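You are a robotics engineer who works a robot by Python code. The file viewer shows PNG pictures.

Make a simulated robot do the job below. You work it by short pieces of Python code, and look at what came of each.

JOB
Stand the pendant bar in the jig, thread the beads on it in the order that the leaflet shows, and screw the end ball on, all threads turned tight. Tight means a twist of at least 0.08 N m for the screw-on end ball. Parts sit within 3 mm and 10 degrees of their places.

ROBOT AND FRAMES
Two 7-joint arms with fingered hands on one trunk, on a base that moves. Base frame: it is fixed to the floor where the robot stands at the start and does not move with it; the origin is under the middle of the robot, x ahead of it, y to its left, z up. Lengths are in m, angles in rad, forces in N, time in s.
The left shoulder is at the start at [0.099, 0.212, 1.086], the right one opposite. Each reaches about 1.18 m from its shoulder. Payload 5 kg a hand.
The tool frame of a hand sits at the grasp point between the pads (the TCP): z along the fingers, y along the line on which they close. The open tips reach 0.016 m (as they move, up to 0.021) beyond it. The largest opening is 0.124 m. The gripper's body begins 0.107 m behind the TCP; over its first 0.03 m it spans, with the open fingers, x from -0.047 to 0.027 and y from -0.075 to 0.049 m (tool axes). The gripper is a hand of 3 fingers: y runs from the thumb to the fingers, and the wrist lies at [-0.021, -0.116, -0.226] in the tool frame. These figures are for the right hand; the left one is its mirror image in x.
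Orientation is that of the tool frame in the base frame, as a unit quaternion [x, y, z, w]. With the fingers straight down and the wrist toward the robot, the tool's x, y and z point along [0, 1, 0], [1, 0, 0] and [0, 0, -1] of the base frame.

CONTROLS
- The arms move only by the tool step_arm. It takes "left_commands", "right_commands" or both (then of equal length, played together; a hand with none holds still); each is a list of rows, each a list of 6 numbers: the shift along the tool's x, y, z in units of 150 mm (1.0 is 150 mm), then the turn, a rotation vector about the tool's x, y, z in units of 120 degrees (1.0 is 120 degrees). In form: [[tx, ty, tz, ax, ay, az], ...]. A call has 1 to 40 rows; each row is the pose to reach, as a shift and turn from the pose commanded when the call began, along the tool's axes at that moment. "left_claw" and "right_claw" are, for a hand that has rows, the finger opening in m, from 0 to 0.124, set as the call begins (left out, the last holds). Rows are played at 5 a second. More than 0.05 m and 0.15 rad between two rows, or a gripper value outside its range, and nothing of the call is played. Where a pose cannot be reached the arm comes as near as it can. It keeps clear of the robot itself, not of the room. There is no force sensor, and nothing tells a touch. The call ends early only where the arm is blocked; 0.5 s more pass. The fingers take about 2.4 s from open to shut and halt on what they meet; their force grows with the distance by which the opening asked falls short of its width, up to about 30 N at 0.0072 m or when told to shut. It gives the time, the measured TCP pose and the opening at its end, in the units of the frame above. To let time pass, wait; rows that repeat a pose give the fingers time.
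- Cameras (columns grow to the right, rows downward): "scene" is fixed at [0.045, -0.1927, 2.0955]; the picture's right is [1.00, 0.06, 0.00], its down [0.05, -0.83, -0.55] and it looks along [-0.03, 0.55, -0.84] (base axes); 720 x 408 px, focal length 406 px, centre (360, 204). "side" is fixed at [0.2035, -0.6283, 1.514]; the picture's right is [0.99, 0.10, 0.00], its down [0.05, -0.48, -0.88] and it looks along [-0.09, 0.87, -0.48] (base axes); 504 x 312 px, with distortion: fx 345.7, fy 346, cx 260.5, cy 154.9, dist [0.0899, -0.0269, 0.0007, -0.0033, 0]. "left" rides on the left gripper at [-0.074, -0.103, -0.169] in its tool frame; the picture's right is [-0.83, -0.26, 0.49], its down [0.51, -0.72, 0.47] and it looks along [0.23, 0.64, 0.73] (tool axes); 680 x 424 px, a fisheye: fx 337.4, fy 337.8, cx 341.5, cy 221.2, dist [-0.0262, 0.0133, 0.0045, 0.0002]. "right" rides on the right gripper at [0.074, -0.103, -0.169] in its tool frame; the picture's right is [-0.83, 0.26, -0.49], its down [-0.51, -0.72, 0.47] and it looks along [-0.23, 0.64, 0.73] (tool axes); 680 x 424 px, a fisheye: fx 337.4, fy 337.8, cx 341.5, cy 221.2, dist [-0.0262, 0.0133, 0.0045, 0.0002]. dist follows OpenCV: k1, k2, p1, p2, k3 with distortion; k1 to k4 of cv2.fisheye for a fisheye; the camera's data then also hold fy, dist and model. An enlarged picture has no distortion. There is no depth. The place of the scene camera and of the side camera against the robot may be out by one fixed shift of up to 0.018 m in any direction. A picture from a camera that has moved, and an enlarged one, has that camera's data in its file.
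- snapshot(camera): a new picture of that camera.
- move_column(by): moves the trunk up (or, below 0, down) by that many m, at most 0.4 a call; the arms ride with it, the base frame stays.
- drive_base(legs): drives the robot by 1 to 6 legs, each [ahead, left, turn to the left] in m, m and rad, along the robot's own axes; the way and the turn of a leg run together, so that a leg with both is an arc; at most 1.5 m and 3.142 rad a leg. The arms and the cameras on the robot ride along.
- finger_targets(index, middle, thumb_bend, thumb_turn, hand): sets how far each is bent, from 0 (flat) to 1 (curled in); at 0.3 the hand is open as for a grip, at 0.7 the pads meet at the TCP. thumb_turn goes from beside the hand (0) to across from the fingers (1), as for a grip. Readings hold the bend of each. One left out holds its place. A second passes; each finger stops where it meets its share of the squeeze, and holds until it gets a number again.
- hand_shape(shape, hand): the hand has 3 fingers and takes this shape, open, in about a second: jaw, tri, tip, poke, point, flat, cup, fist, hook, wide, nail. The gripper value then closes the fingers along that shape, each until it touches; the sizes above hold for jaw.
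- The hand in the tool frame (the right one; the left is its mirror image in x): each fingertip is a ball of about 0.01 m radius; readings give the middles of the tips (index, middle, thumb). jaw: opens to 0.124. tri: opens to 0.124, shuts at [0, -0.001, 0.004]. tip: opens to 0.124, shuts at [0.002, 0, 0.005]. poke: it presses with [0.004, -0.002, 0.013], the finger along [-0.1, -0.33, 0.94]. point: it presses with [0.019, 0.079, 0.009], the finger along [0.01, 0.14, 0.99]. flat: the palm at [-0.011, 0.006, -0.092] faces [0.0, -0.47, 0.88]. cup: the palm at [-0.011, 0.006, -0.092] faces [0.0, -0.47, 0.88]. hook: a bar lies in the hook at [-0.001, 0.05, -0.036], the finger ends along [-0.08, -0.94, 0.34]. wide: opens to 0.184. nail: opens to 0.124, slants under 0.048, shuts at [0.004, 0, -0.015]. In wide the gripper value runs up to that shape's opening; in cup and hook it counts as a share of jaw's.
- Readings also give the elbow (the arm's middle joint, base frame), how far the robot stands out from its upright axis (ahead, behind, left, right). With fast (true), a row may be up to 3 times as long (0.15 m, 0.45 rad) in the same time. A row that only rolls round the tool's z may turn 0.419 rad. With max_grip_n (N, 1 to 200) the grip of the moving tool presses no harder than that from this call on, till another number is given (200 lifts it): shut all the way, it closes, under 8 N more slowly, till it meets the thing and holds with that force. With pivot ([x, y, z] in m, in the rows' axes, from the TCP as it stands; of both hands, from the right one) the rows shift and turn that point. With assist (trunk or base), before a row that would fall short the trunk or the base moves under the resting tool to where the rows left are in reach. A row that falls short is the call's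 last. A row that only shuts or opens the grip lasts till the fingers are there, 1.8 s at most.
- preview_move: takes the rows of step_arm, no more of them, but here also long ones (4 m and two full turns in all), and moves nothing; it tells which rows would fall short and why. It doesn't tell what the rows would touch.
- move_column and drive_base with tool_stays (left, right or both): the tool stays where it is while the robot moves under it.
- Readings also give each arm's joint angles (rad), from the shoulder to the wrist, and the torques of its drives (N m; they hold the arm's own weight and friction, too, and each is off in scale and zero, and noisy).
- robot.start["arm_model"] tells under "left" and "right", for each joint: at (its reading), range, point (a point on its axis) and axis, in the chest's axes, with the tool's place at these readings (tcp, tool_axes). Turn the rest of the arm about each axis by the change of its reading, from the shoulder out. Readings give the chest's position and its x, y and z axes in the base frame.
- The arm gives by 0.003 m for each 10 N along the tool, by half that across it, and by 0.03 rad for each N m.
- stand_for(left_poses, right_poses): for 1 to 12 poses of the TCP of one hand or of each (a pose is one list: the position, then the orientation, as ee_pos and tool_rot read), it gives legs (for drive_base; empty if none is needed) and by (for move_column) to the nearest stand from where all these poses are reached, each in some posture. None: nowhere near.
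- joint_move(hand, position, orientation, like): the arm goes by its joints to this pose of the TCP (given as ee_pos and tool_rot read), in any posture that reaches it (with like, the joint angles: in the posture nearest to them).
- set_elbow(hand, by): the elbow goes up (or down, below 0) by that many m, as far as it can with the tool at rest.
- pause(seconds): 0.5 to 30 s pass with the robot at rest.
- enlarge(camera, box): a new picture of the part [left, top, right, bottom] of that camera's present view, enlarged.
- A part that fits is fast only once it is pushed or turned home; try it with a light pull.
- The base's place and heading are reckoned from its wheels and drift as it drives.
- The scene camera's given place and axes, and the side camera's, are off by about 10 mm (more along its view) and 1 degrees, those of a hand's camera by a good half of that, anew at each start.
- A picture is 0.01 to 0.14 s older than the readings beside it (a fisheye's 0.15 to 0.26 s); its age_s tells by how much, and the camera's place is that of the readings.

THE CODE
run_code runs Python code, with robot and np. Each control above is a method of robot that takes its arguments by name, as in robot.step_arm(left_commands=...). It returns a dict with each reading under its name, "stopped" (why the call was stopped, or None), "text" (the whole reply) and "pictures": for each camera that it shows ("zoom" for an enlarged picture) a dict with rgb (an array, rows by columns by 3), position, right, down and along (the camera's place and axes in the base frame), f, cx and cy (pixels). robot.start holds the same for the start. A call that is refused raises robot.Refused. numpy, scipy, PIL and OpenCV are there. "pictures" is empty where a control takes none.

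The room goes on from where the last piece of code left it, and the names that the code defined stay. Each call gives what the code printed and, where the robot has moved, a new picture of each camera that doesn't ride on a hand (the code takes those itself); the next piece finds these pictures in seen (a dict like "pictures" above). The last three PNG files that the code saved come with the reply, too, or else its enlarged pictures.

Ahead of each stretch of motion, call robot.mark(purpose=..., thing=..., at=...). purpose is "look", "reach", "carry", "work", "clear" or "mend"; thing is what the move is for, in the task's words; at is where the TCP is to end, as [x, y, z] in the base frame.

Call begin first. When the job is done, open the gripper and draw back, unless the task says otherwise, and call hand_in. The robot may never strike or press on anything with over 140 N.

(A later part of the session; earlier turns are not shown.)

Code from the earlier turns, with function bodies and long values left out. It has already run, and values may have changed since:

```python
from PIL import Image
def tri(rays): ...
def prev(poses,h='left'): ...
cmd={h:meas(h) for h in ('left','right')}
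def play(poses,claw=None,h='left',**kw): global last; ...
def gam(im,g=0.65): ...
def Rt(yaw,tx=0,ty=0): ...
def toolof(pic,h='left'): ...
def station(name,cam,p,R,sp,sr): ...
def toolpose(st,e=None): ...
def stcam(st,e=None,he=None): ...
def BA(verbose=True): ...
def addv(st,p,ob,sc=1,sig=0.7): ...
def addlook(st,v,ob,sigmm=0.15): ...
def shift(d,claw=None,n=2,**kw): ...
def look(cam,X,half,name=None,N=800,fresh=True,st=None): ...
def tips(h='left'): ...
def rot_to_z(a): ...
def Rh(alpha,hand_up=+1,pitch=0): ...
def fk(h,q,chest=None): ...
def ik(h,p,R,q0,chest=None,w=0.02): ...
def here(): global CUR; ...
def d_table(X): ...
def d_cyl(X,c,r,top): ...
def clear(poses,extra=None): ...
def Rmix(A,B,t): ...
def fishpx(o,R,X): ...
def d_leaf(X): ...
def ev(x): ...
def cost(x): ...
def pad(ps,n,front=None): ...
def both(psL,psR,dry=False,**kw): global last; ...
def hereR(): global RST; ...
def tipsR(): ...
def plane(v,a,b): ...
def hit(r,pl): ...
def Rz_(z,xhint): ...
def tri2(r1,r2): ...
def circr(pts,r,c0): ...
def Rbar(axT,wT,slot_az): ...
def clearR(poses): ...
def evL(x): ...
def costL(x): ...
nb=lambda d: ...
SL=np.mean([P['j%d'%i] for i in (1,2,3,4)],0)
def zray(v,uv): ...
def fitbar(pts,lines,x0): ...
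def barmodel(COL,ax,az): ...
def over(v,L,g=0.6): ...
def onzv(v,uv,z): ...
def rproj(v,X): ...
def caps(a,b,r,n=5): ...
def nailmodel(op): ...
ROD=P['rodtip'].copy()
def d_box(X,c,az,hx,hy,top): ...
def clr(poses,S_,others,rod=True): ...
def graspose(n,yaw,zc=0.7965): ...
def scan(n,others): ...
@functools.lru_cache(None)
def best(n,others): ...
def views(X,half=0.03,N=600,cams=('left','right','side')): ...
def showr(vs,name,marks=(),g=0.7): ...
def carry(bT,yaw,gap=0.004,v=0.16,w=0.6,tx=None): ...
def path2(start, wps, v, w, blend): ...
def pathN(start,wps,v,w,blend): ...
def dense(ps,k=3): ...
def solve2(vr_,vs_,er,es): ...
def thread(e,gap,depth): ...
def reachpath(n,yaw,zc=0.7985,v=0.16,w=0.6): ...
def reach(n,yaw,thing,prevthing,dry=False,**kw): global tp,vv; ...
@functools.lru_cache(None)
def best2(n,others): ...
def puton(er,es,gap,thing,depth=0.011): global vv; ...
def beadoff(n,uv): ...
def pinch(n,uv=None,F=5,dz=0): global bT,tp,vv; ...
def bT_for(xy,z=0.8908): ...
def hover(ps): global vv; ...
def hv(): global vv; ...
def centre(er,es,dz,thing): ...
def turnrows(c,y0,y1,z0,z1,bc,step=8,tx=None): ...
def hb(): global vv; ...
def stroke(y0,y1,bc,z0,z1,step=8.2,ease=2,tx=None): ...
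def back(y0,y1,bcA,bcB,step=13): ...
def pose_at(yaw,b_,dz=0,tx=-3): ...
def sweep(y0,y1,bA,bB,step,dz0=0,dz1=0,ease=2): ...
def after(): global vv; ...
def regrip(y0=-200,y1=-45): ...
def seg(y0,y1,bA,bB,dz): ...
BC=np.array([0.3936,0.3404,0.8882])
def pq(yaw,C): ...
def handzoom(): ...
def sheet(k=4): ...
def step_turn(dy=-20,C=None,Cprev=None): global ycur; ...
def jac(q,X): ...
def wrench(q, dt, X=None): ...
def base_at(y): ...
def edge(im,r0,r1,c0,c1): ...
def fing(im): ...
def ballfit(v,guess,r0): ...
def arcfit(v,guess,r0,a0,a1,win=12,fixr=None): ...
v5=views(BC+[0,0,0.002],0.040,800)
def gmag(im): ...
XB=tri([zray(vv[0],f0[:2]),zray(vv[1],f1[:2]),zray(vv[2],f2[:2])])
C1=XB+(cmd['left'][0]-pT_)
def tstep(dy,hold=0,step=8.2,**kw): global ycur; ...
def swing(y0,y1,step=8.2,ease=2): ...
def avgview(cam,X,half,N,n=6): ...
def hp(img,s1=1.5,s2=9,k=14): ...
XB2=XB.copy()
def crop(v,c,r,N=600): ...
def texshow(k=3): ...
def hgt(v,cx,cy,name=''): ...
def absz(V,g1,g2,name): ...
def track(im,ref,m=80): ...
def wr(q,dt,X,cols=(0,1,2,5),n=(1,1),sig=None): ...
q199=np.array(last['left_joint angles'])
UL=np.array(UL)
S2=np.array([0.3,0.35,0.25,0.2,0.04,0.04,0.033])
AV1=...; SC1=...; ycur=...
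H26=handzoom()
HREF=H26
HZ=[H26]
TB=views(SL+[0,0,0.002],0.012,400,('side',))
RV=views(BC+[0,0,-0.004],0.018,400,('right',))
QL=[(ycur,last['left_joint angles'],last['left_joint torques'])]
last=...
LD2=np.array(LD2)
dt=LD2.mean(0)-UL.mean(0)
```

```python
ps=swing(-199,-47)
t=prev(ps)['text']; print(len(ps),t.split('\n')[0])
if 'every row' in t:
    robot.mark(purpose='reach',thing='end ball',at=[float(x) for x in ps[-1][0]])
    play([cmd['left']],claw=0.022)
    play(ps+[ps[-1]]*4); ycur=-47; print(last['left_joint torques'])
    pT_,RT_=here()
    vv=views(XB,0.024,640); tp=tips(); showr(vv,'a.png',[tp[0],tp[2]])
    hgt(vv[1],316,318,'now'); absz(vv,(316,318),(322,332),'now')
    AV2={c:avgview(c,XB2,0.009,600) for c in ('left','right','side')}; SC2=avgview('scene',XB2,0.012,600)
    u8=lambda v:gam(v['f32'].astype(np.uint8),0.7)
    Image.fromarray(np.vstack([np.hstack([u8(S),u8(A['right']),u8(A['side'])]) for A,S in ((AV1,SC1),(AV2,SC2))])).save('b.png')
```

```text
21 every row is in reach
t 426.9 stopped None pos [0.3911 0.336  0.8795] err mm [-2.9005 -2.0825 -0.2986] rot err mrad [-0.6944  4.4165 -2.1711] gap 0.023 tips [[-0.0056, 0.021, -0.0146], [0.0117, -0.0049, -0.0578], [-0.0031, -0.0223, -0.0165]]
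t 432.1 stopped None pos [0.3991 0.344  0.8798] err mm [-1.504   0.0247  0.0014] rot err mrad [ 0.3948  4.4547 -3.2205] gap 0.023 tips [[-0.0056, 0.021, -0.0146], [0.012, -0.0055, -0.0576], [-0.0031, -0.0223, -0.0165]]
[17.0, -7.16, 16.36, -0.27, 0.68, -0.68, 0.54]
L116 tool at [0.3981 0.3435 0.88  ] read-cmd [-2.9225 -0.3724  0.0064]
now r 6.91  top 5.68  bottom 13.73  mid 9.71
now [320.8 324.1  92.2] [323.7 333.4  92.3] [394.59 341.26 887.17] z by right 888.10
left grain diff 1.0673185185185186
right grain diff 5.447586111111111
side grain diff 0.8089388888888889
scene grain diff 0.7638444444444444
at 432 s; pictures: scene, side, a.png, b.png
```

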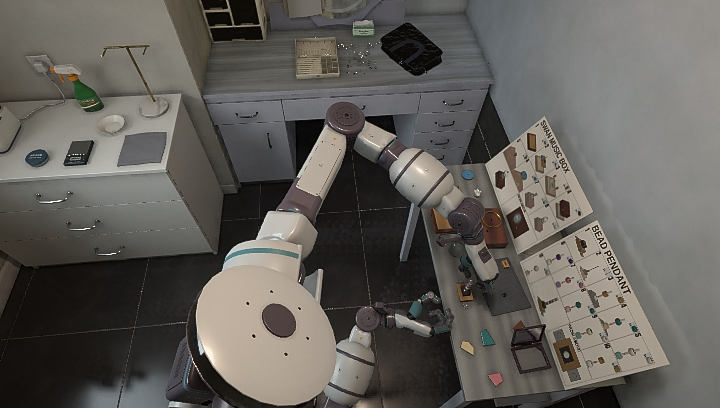

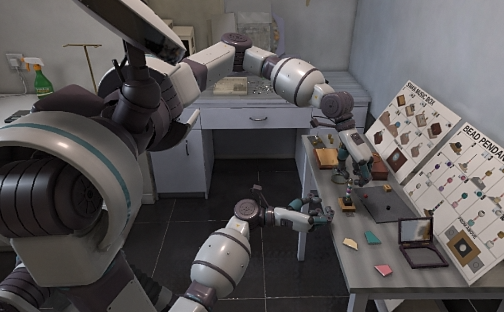

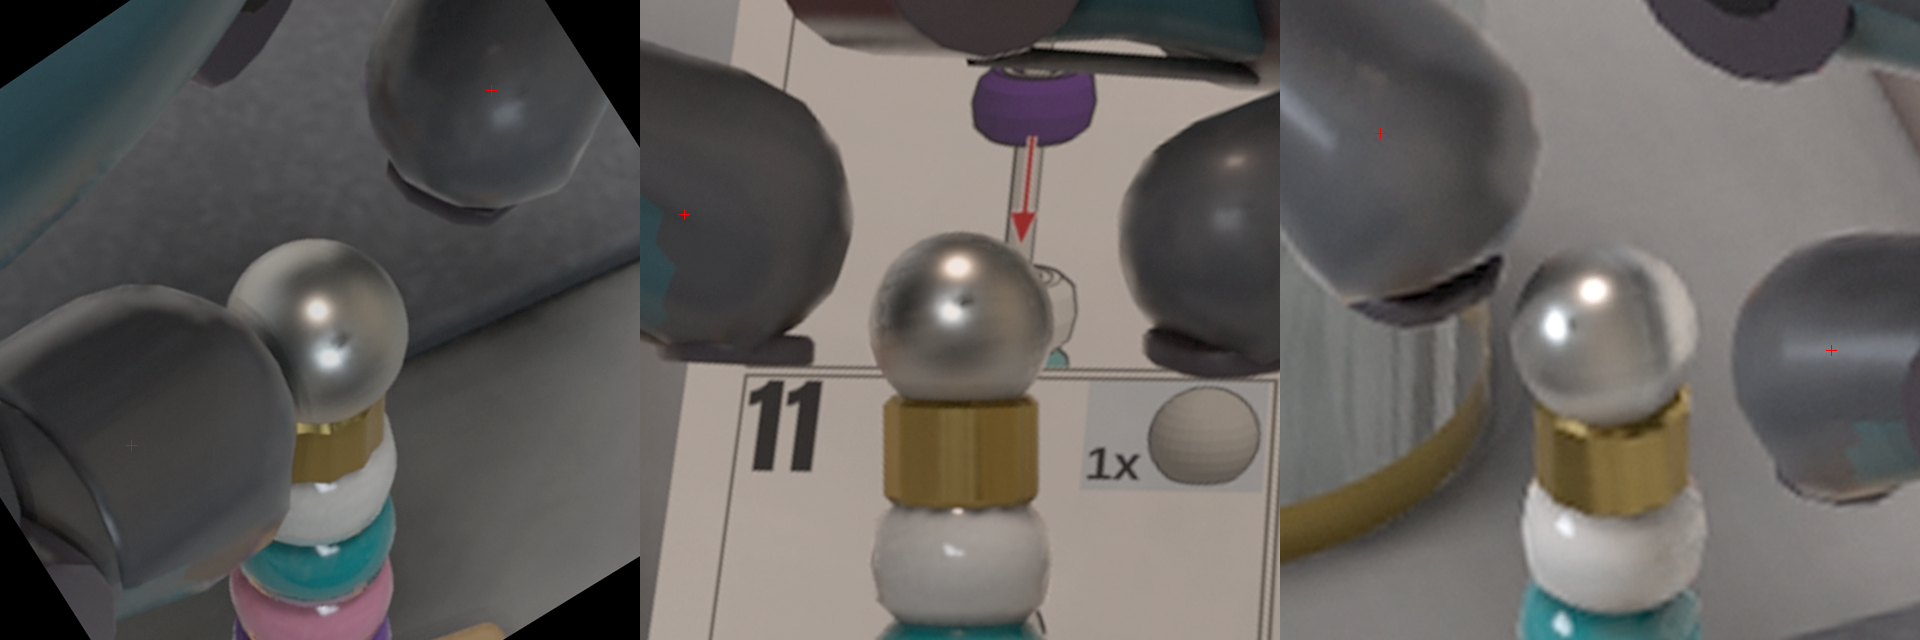

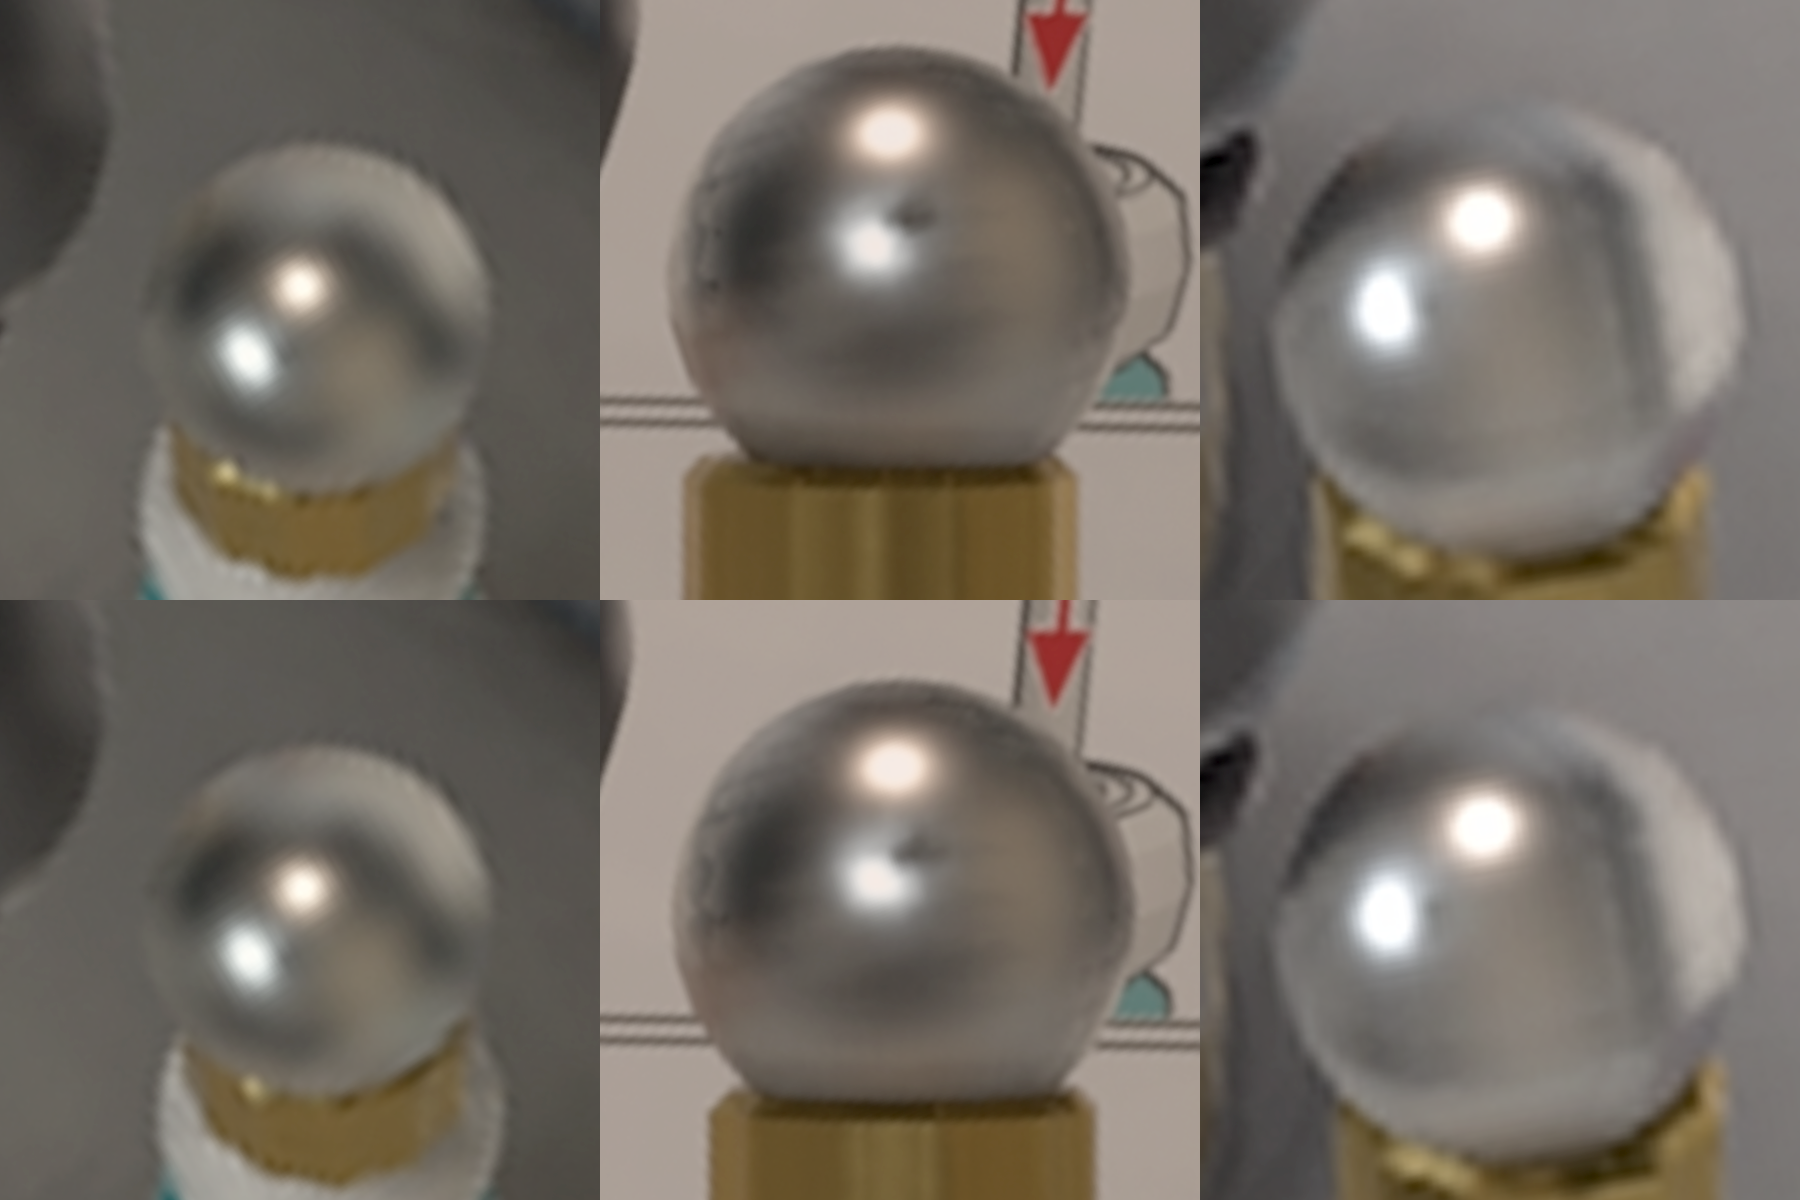

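```python
def nailstroke(segs=(-38,-38,-38,-38),lim=24):
    global HREF,HZ,TB,RV,QL
    robot.mark(purpose='work',thing='end ball',at=[float(x) for x in pq(ycur+sum(segs),C1)[0]])
    play([cmd['left']]*2,claw=0.0,max_grip_n=6)
    play([cmd['left']]*7,claw=0.0,max_grip_n=26); print(last['left_joint torques'])
    HREF=handzoom(); print('grip vs last',track(HREF,H26))
    HZ=[HREF]; TB=views(SL+[0,0,0.002],0.012,400,('side',)); RV=views(BC+[0,0,-0.004],0.018,400,('right',)); QL=[(ycur,last['left_joint angles'],last['left_joint torques'])]
    if last['left_finger_gap']>0.001:
        for dy in segs:
            tstep(dy,step=7.7)
            tr=track(HZ[-1],HREF)
            if tr['thumb'][0]-tr['index'][0]>lim or abs(tr['index'][0])>15 or last['left_finger_gap']<0.001: break
    sheet(4)
nailstroke()
```

```text
t 433.8 stopped None pos [0.3991 0.3439 0.88  ] err mm [-1.504  -0.0753  0.2014] rot err mrad [ 0.3948  4.4547 -3.2205] gap 0.0052 tips [[-0.0063, 0.0112, -0.0137], [0.0116, -0.0042, -0.0645], [-0.0024, -0.0157, -0.0171]]
t 435.7 stopped None pos [0.3992 0.3441 0.8803] err mm [-1.404   0.1247  0.5014] rot err mrad [ 0.3948  4.4547 -3.2205] gap 0.0039 tips [[-0.0115, 0.01, -0.0132], [0.0119, -0.0027, -0.0679], [-0.0041, -0.0151, -0.0165]]
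[16.97, -7.03, 15.6, 0.35, 0.78, -0.39, 0.63]
grip vs last {'index': (18.7, -14.8), 'thumb': (9.7, -12.4)}
t 437.8 stopped None pos [0.3996 0.339  0.8798] err mm [-1.4554 -2.0402  0.0014] rot err mrad [-2.1728  3.9094 -3.2319] gap 0.0031 tips [[-0.0056, 0.0104, -0.0144], [0.0123, -0.0028, -0.07], [-0.0037, -0.0156, -0.0156]]
   (-85, [21.04, -5.34, 16.19, -0.65, 1.28, -0.19, 0.42])
   shift px {'index': (-24.1, 20.2), 'thumb': (3.4, 0.1)}
at 438 s; pictures: scene, side, a.png
```

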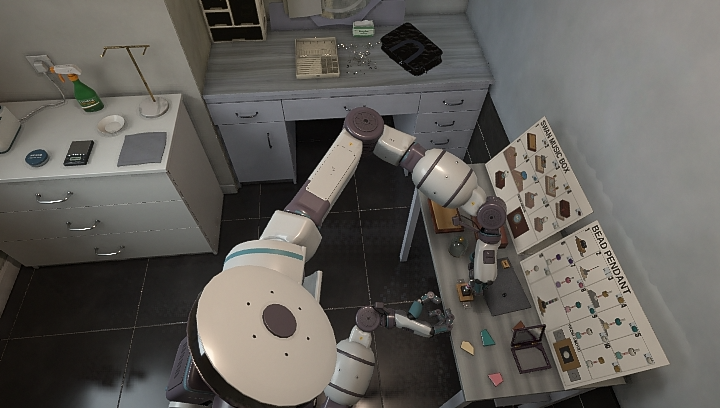

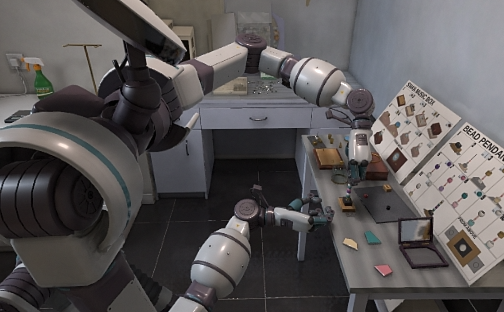

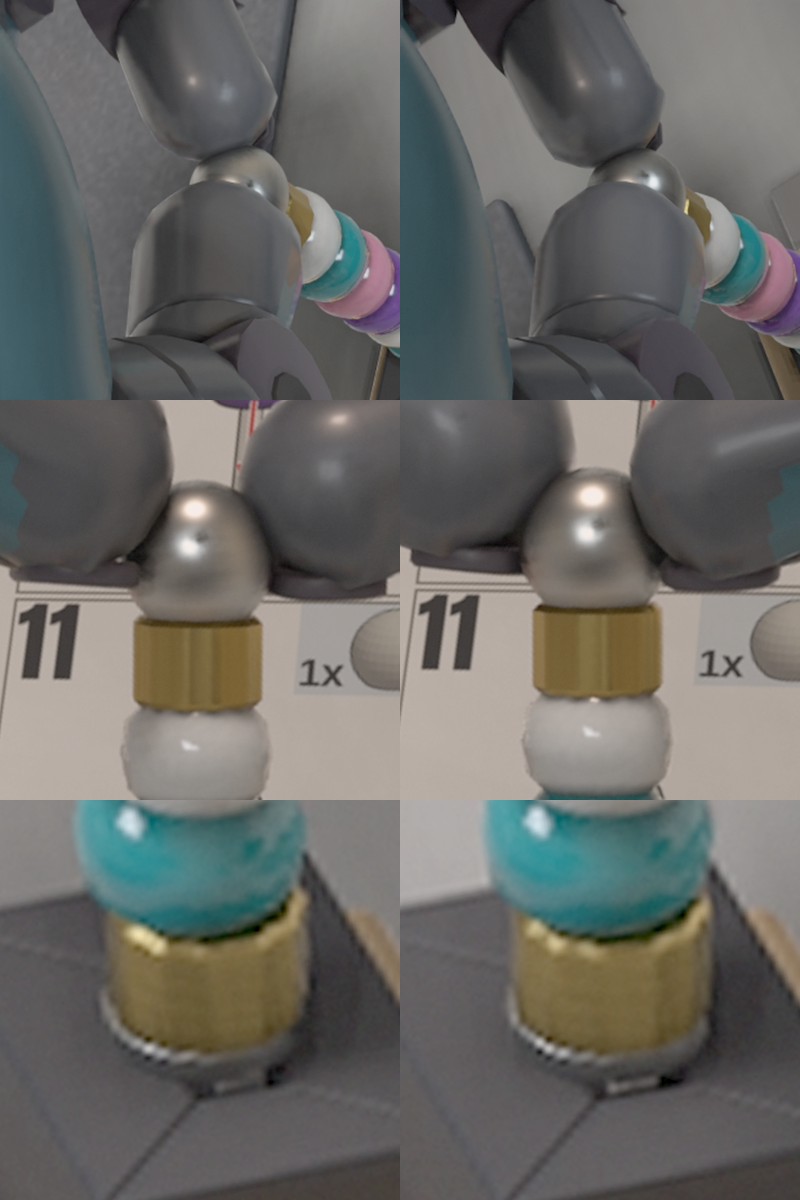

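```python
HREF=H26; print(track(HZ[-1],HREF))
for dy in (-23,-23,-23,-23,-22):
    tstep(dy,step=7.7,hold=1)
    tr=track(HZ[-1],HREF)
    if tr['thumb'][0]-tr['index'][0]>34 or last['left_finger_gap']<0.001: break
sheet(4)
```

```text
{'index': (-2.3, -5.7), 'thumb': (13.1, -11.8)}
t 439.0 stopped None pos [0.3974 0.3393 0.8807] err mm [-2.9814 -0.0512  0.9014] rot err mrad [-3.3247  4.5761  2.9309] gap 0.003 tips [[-0.0056, 0.0104, -0.0144], [0.0123, -0.0028, -0.07], [-0.0037, -0.0156, -0.0156]]
   (-108, [21.59, -4.53, 14.82, -0.71, 1.45, 0.36, 0.49])
   shift px {'index': (-2.9, -7.0), 'thumb': (16.6, -12.4)}
t 440.0 stopped None pos [0.3968 0.3376 0.879 ] err mm [-2.3011 -0.4598 -0.7986] rot err mrad [ 1.8729 -0.7003  0.618 ] gap 0.0027 tips [[-0.0056, 0.0104, -0.0144], [0.0123, -0.0028, -0.07], [-0.0037, -0.0165, -0.0156]]
   (-131, [24.68, -3.75, 15.55, -1.9, 1.56, 0.58, 0.52])
   shift px {'index': (-2.6, -6.1), 'thumb': (20.6, -14.7)}
t 441.7 stopped None pos [0.3944 0.3369 0.881 ] err mm [-3.0179 -0.4714  1.2014] rot err mrad [ 2.7568  0.6365 -2.9448] gap 0.0032 tips [[-0.0057, 0.0095, -0.0137], [0.0123, -0.0028, -0.07], [-0.0037, -0.0165, -0.0156]]
   (-154, [28.54, -2.85, 15.57, -1.23, 1.35, 0.99, 0.56])
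   shift px {'index': (-4.5, -6.5), 'thumb': (22.3, -12.7)}
t 443.7 stopped None pos [0.3938 0.3353 0.8809] err mm [-1.7995 -2.0953  1.1014] rot err mrad [ 4.2034  1.5245 -1.4515] gap 0.0032 tips [[-0.0059, 0.0102, -0.0155], [0.0118, -0.0033, -0.0703], [-0.0037, -0.0165, -0.0156]]
   (-177, [26.95, -3.14, 14.0, -2.34, 0.91, 1.15, 0.42])
   shift px {'index': (-3.1, -2.9), 'thumb': (17.1, -11.9)}
t 444.7 stopped None pos [0.3936 0.3361 0.881 ] err mm [-0.4005 -1.9825  1.2014] rot err mrad [-3.9507  2.0949  0.6178] gap 0.0031 tips [[-0.0059, 0.0102, -0.0155], [0.0118, -0.0033, -0.0703], [-0.0037, -0.0165, -0.0156]]
   (-199, [27.75, -3.08, 14.55, -1.5, 0.62, 1.19, 0.51])
   shift px {'index': (-3.3, -4.1), 'thumb': (19.8, -12.8)}
at 445 s; pictures: scene, side, a.png
```

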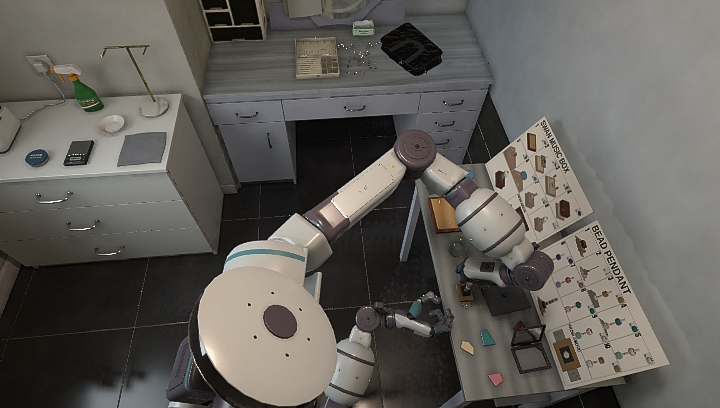

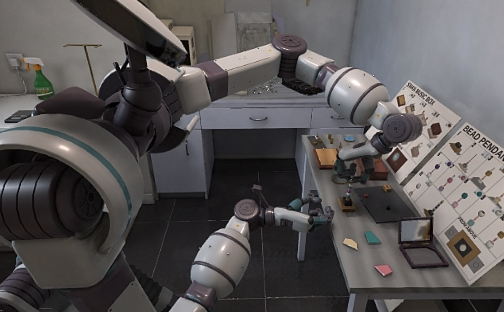

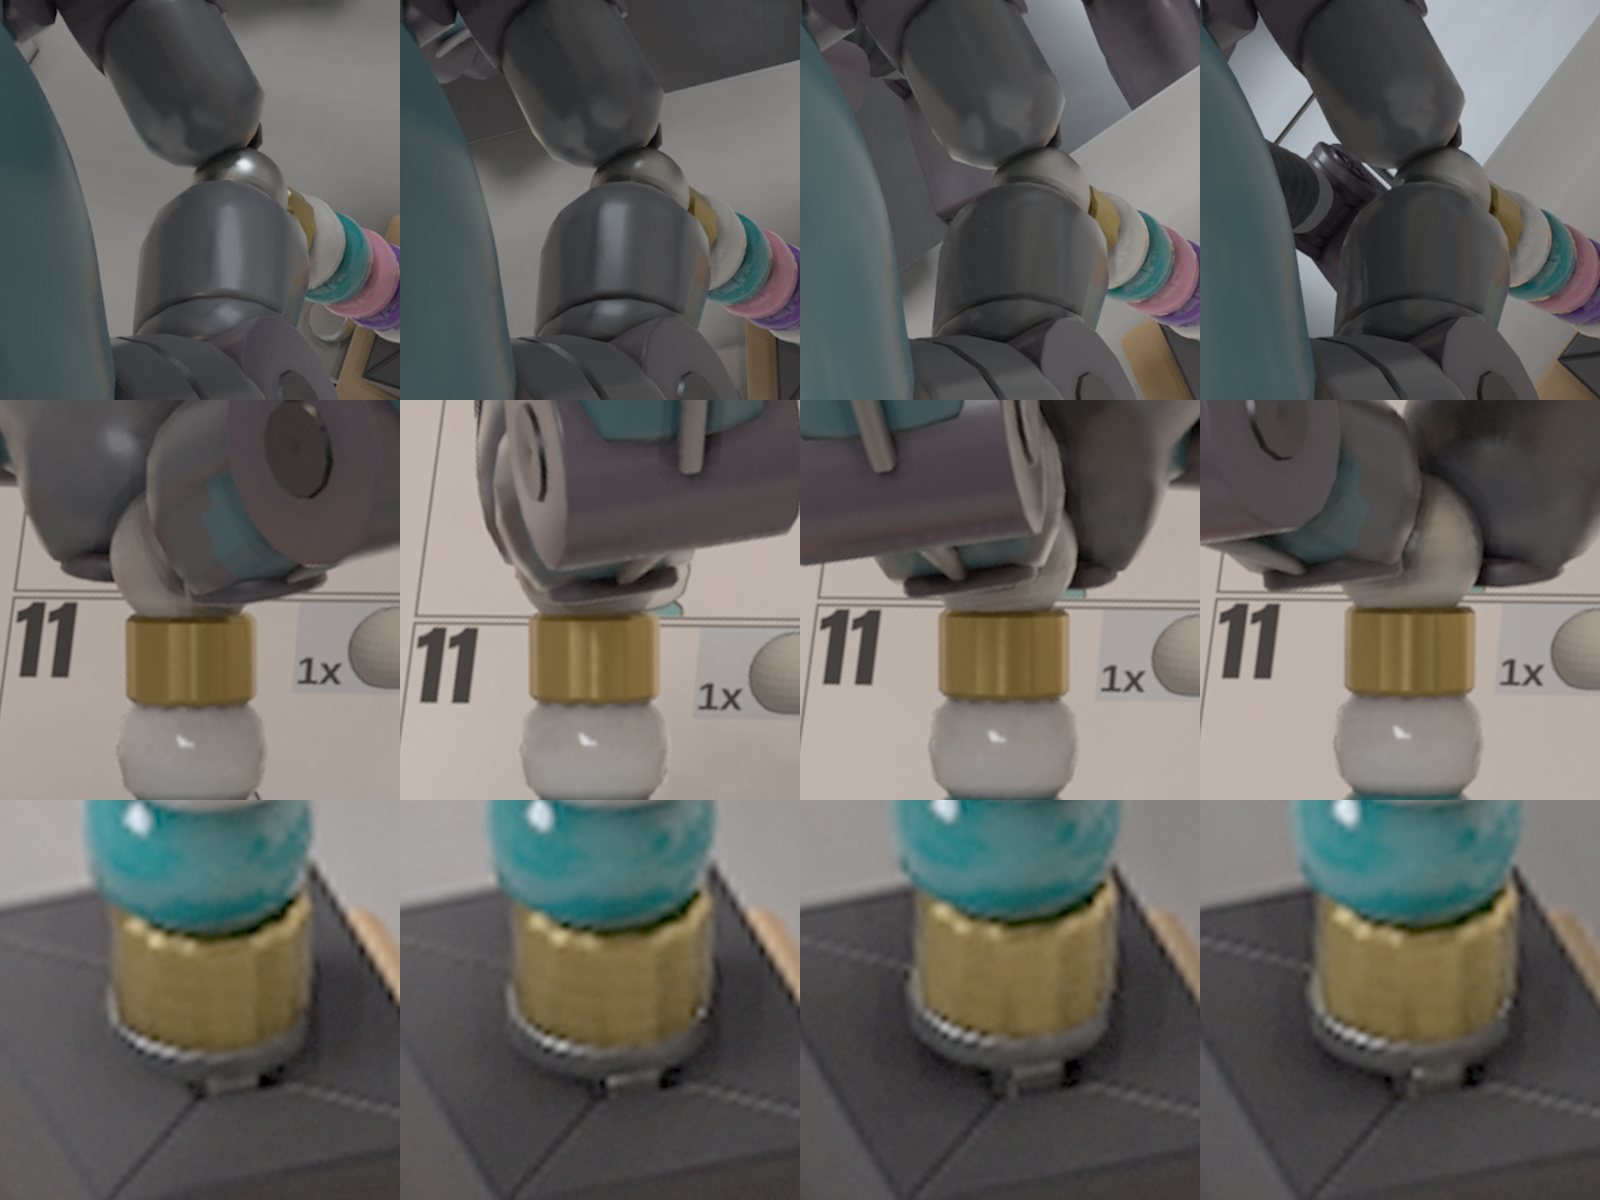

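```python
LD3=[]
for k in range(8):
    last=robot.pause(seconds=0.5); LD3.append(last['left_joint torques'])
LD3=np.array(LD3); print(LD3[:,6],LD3.mean(0).round(3),LD3.std(0,ddof=1).round(3)); print(np.array(last['left_joint angles']),q199)
dt=LD3.mean(0)-UL.mean(0); print(dt.round(3))
for X in (SL,XB): print(wr(q199,dt,X,n=(8,9),sig=S2))
Hn=handzoom(); print(track(Hn,HREF))
showr(views(ROD+[0,0,-0.035],0.055,800,('right','side')),'a.png',[XB])
```

```text
[0.52 0.44 0.4  0.44 0.42 0.6  0.45 0.48] [27.276 -3.042 14.678 -2.16   0.241  1.104  0.469] [0.307 0.187 0.272 0.153 0.106 0.054 0.064]
[ 2.323  0.862 -2.     1.684 -1.187  1.871  0.45 ] [ 2.313  0.867 -1.991  1.693 -1.19   1.868  0.457]
[-0.025 -0.595  0.018 -0.401 -0.272 -0.273 -0.089]
(array([ 1.104, -0.036, -0.718, -0.098]), array([0.074, 0.064, 0.163, 0.018]), array([ 0.2,  2.1,  0.7,  1.9, -0.3, -0.3,  0.1]))
(array([ 1.468, -0.051, -0.773, -0.078]), array([0.097, 0.084, 0.159, 0.018]), array([ 0.1,  1.9,  0.7,  0.9, -0.1, -0.3, -0.1]))
{'index': (30.8, -6.4), 'thumb': (11.1, -14.2)}
at 449 s; pictures: scene, side, a.png
```

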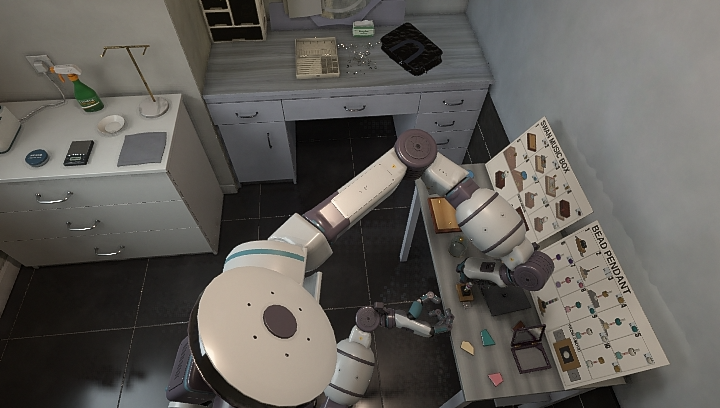

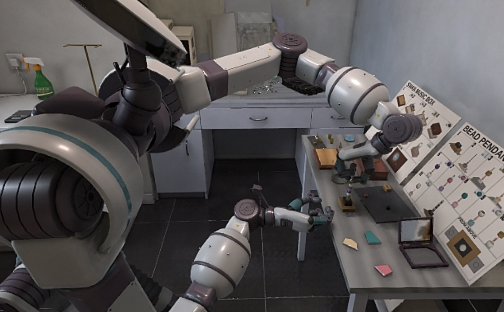

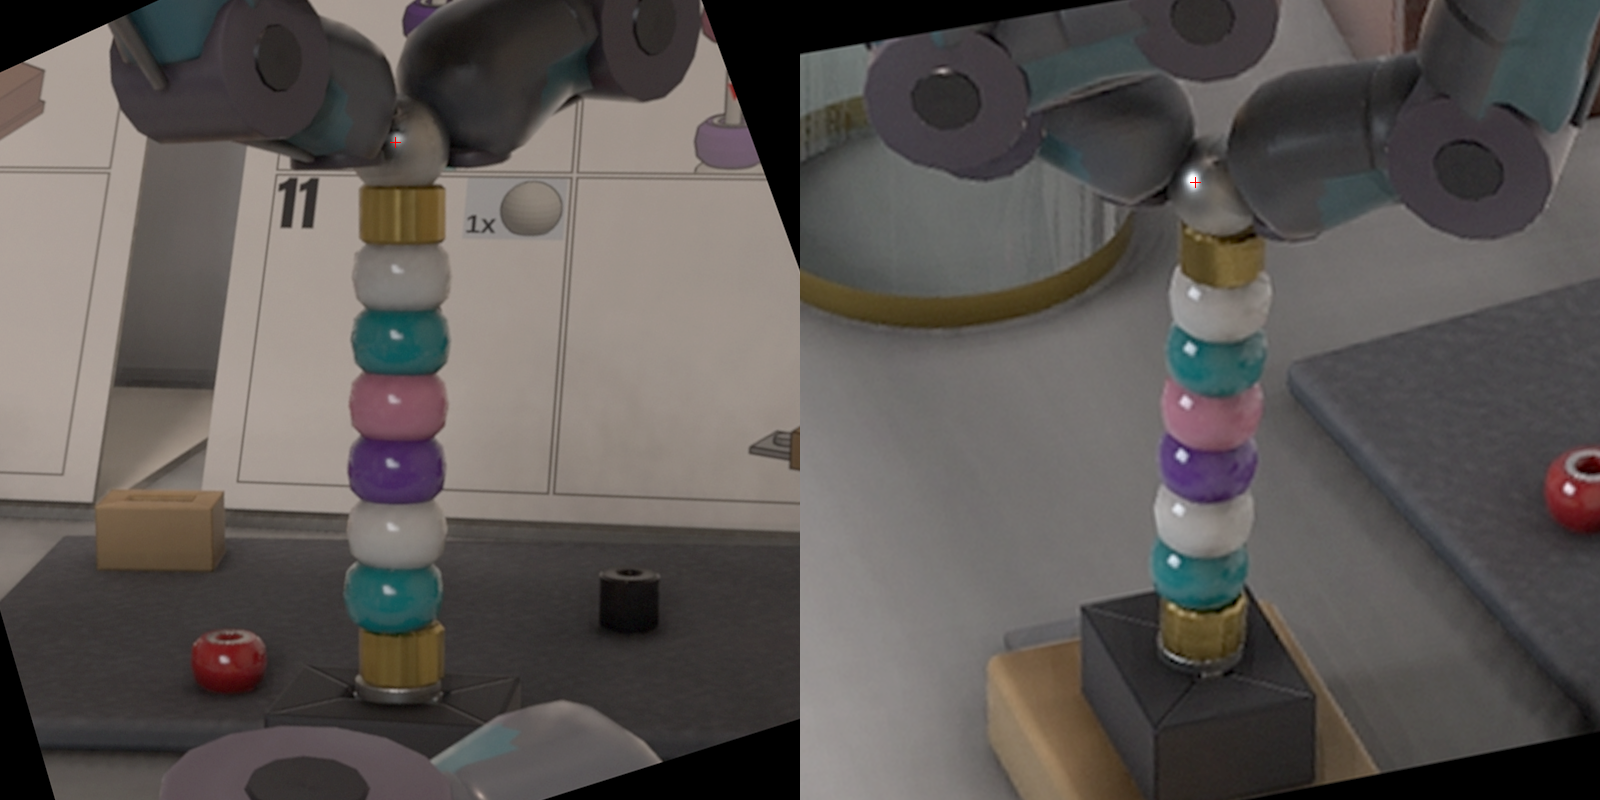

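```python
def backswing():
    global ycur,vv,pT_,RT_
    ps=swing(ycur,-47)
    t=prev(ps)['text']; print(len(ps),t.split('\n')[0])
    if 'every row' not in t: return
    robot.mark(purpose='reach',thing='end ball',at=[float(x) for x in ps[-1][0]])
    play([cmd['left']],claw=0.022); print(last['left_joint torques'])
    play(ps+[ps[-1]]*4); ycur=-47; print(last['left_joint torques'])
    pT_,RT_=here()
    vv=views(XB,0.024,640); tp=tips(); showr(vv,'a.png',[tp[0],tp[2]])
    hgt(vv[1],318,322,'now'); absz(vv,(318,322),(323,334),'now')
    return {c:avgview(c,XB2,0.009,600) for c in ('right','side')},avgview('scene',XB2,0.012,600)
AV3,SC3=backswing()
Image.fromarray(np.vstack([np.hstack([u8(S),u8(A['right']),u8(A['side'])]) for A,S in ((AV2,SC2),(AV3,SC3))])).save('b.png')
def spot(v,guess,r=45):
    g=v['f32'].mean(2); x,y=guess; P=g[y-r:y+r,x-r:x+r]; w=np.clip(P-(0.5*P.max()+0.5*np.median(P)),0,None); yy,xx=np.mgrid[y-r:y+r,x-r:x+r]
    return np.array([(w*xx).sum(),(w*yy).sum()])/w.sum()
def highs(A,S):
    a=(spot(A['side'],(280,225),60)+spot(A['side'],(188,310),60))/2; b=(spot(S,(300,288))+spot(S,(247,358)))/2
    return tri([zray(A['side'],a),zray(S,b)])*1000
for n,(A,S) in dict(s1=(AV1,SC1),s2=(AV2,SC2),s3=(AV3,SC3)).items(): print(n,highs(A,S).round(2))
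```

```text
21 every row is in reach
t 450.7 stopped None pos [0.3935 0.3375 0.8806] err mm [-0.5005 -0.5825  0.8014] rot err mrad [-2.3221  3.2554 -2.1711] gap 0.0237 tips [[-0.0049, 0.0208, -0.0152], [0.0133, -0.0044, -0.0573], [-0.0032, -0.0222, -0.0159]]
[27.94, -2.59, 14.23, -1.83, 0.51, 1.44, 0.53]
t 455.8 stopped None pos [0.3992 0.3426 0.8804] err mm [-1.404  -1.3753  0.6014] rot err mrad [-2.5929  1.1274 -1.3591] gap 0.0227 tips [[-0.0049, 0.0208, -0.0152], [0.0133, -0.0044, -0.0573], [-0.0032, -0.0222, -0.0159]]
[17.02, -7.18, 16.48, 0.08, 0.64, -0.67, 0.5]
L117 tool at [0.3987 0.343  0.8799] read-cmd [-1.8214 -1.4044 -0.0686]
now r 6.92  top 5.64  bottom 13.69  mid 9.67
now [321.7 326.6  92.2] [324.5 335.7  92.3] [394.64 341.21 886.99] z by right 887.91
right grain diff 4.173978703703703
side grain diff 0.8043296296296296
scene grain diff 0.7685148148148148
s1 [392.08 339.89 890.84]
s2 [392.17 339.92 890.6 ]
s3 [392.22 339.86 890.43]
at 456 s; pictures: scene, side, a.png, b.png
```

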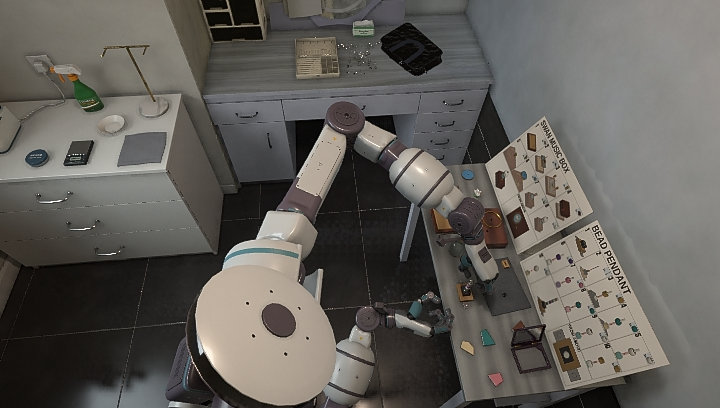

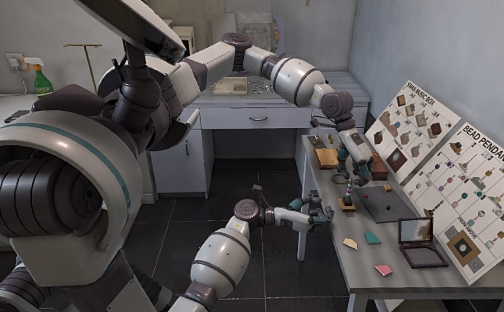

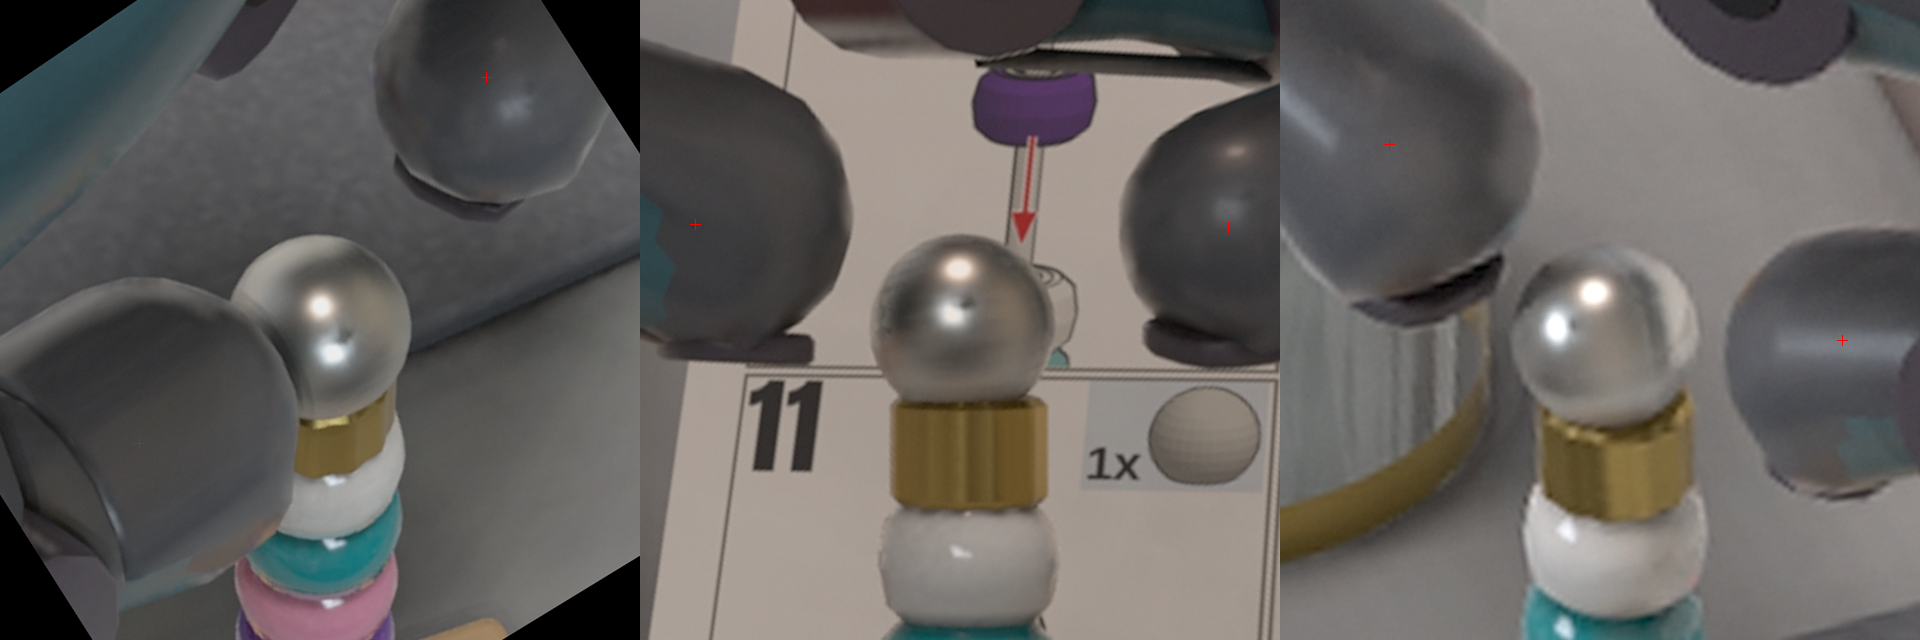

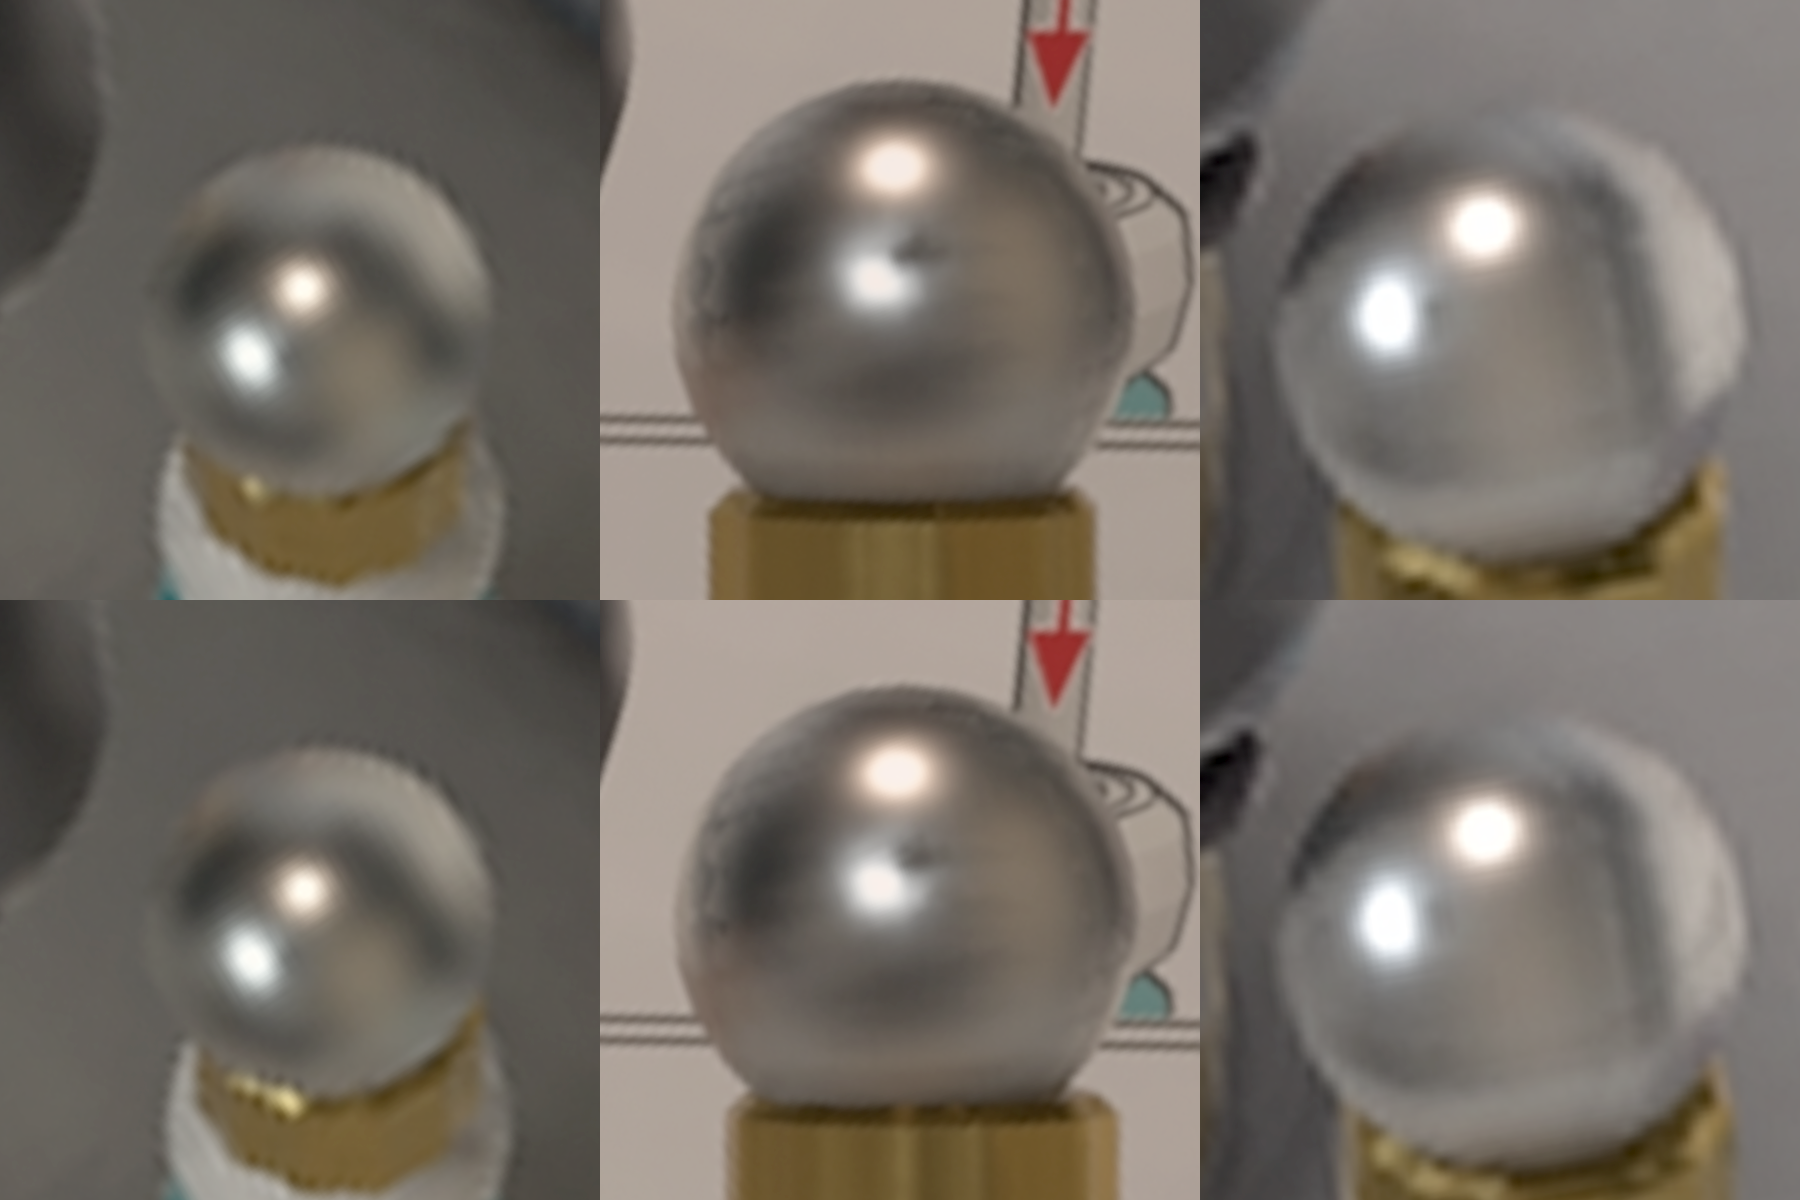

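```python
showr(views(ROD+[0,0,-0.018],0.026,900,('right',))+views(ROD+[0,0,-0.057],0.026,900,('right',)),'a.png',[])
showr(views(ROD+[0,0,-0.018],0.026,900,('side',))+views(ROD+[0,0,-0.057],0.026,900,('side',)),'b.png',[])
showr([v5[1]]+views(BC+[0,0,0.002],0.040,800,('right',)),'c.png',[])
```

```text
at 456 s; pictures: a.png, b.png, c.png
```

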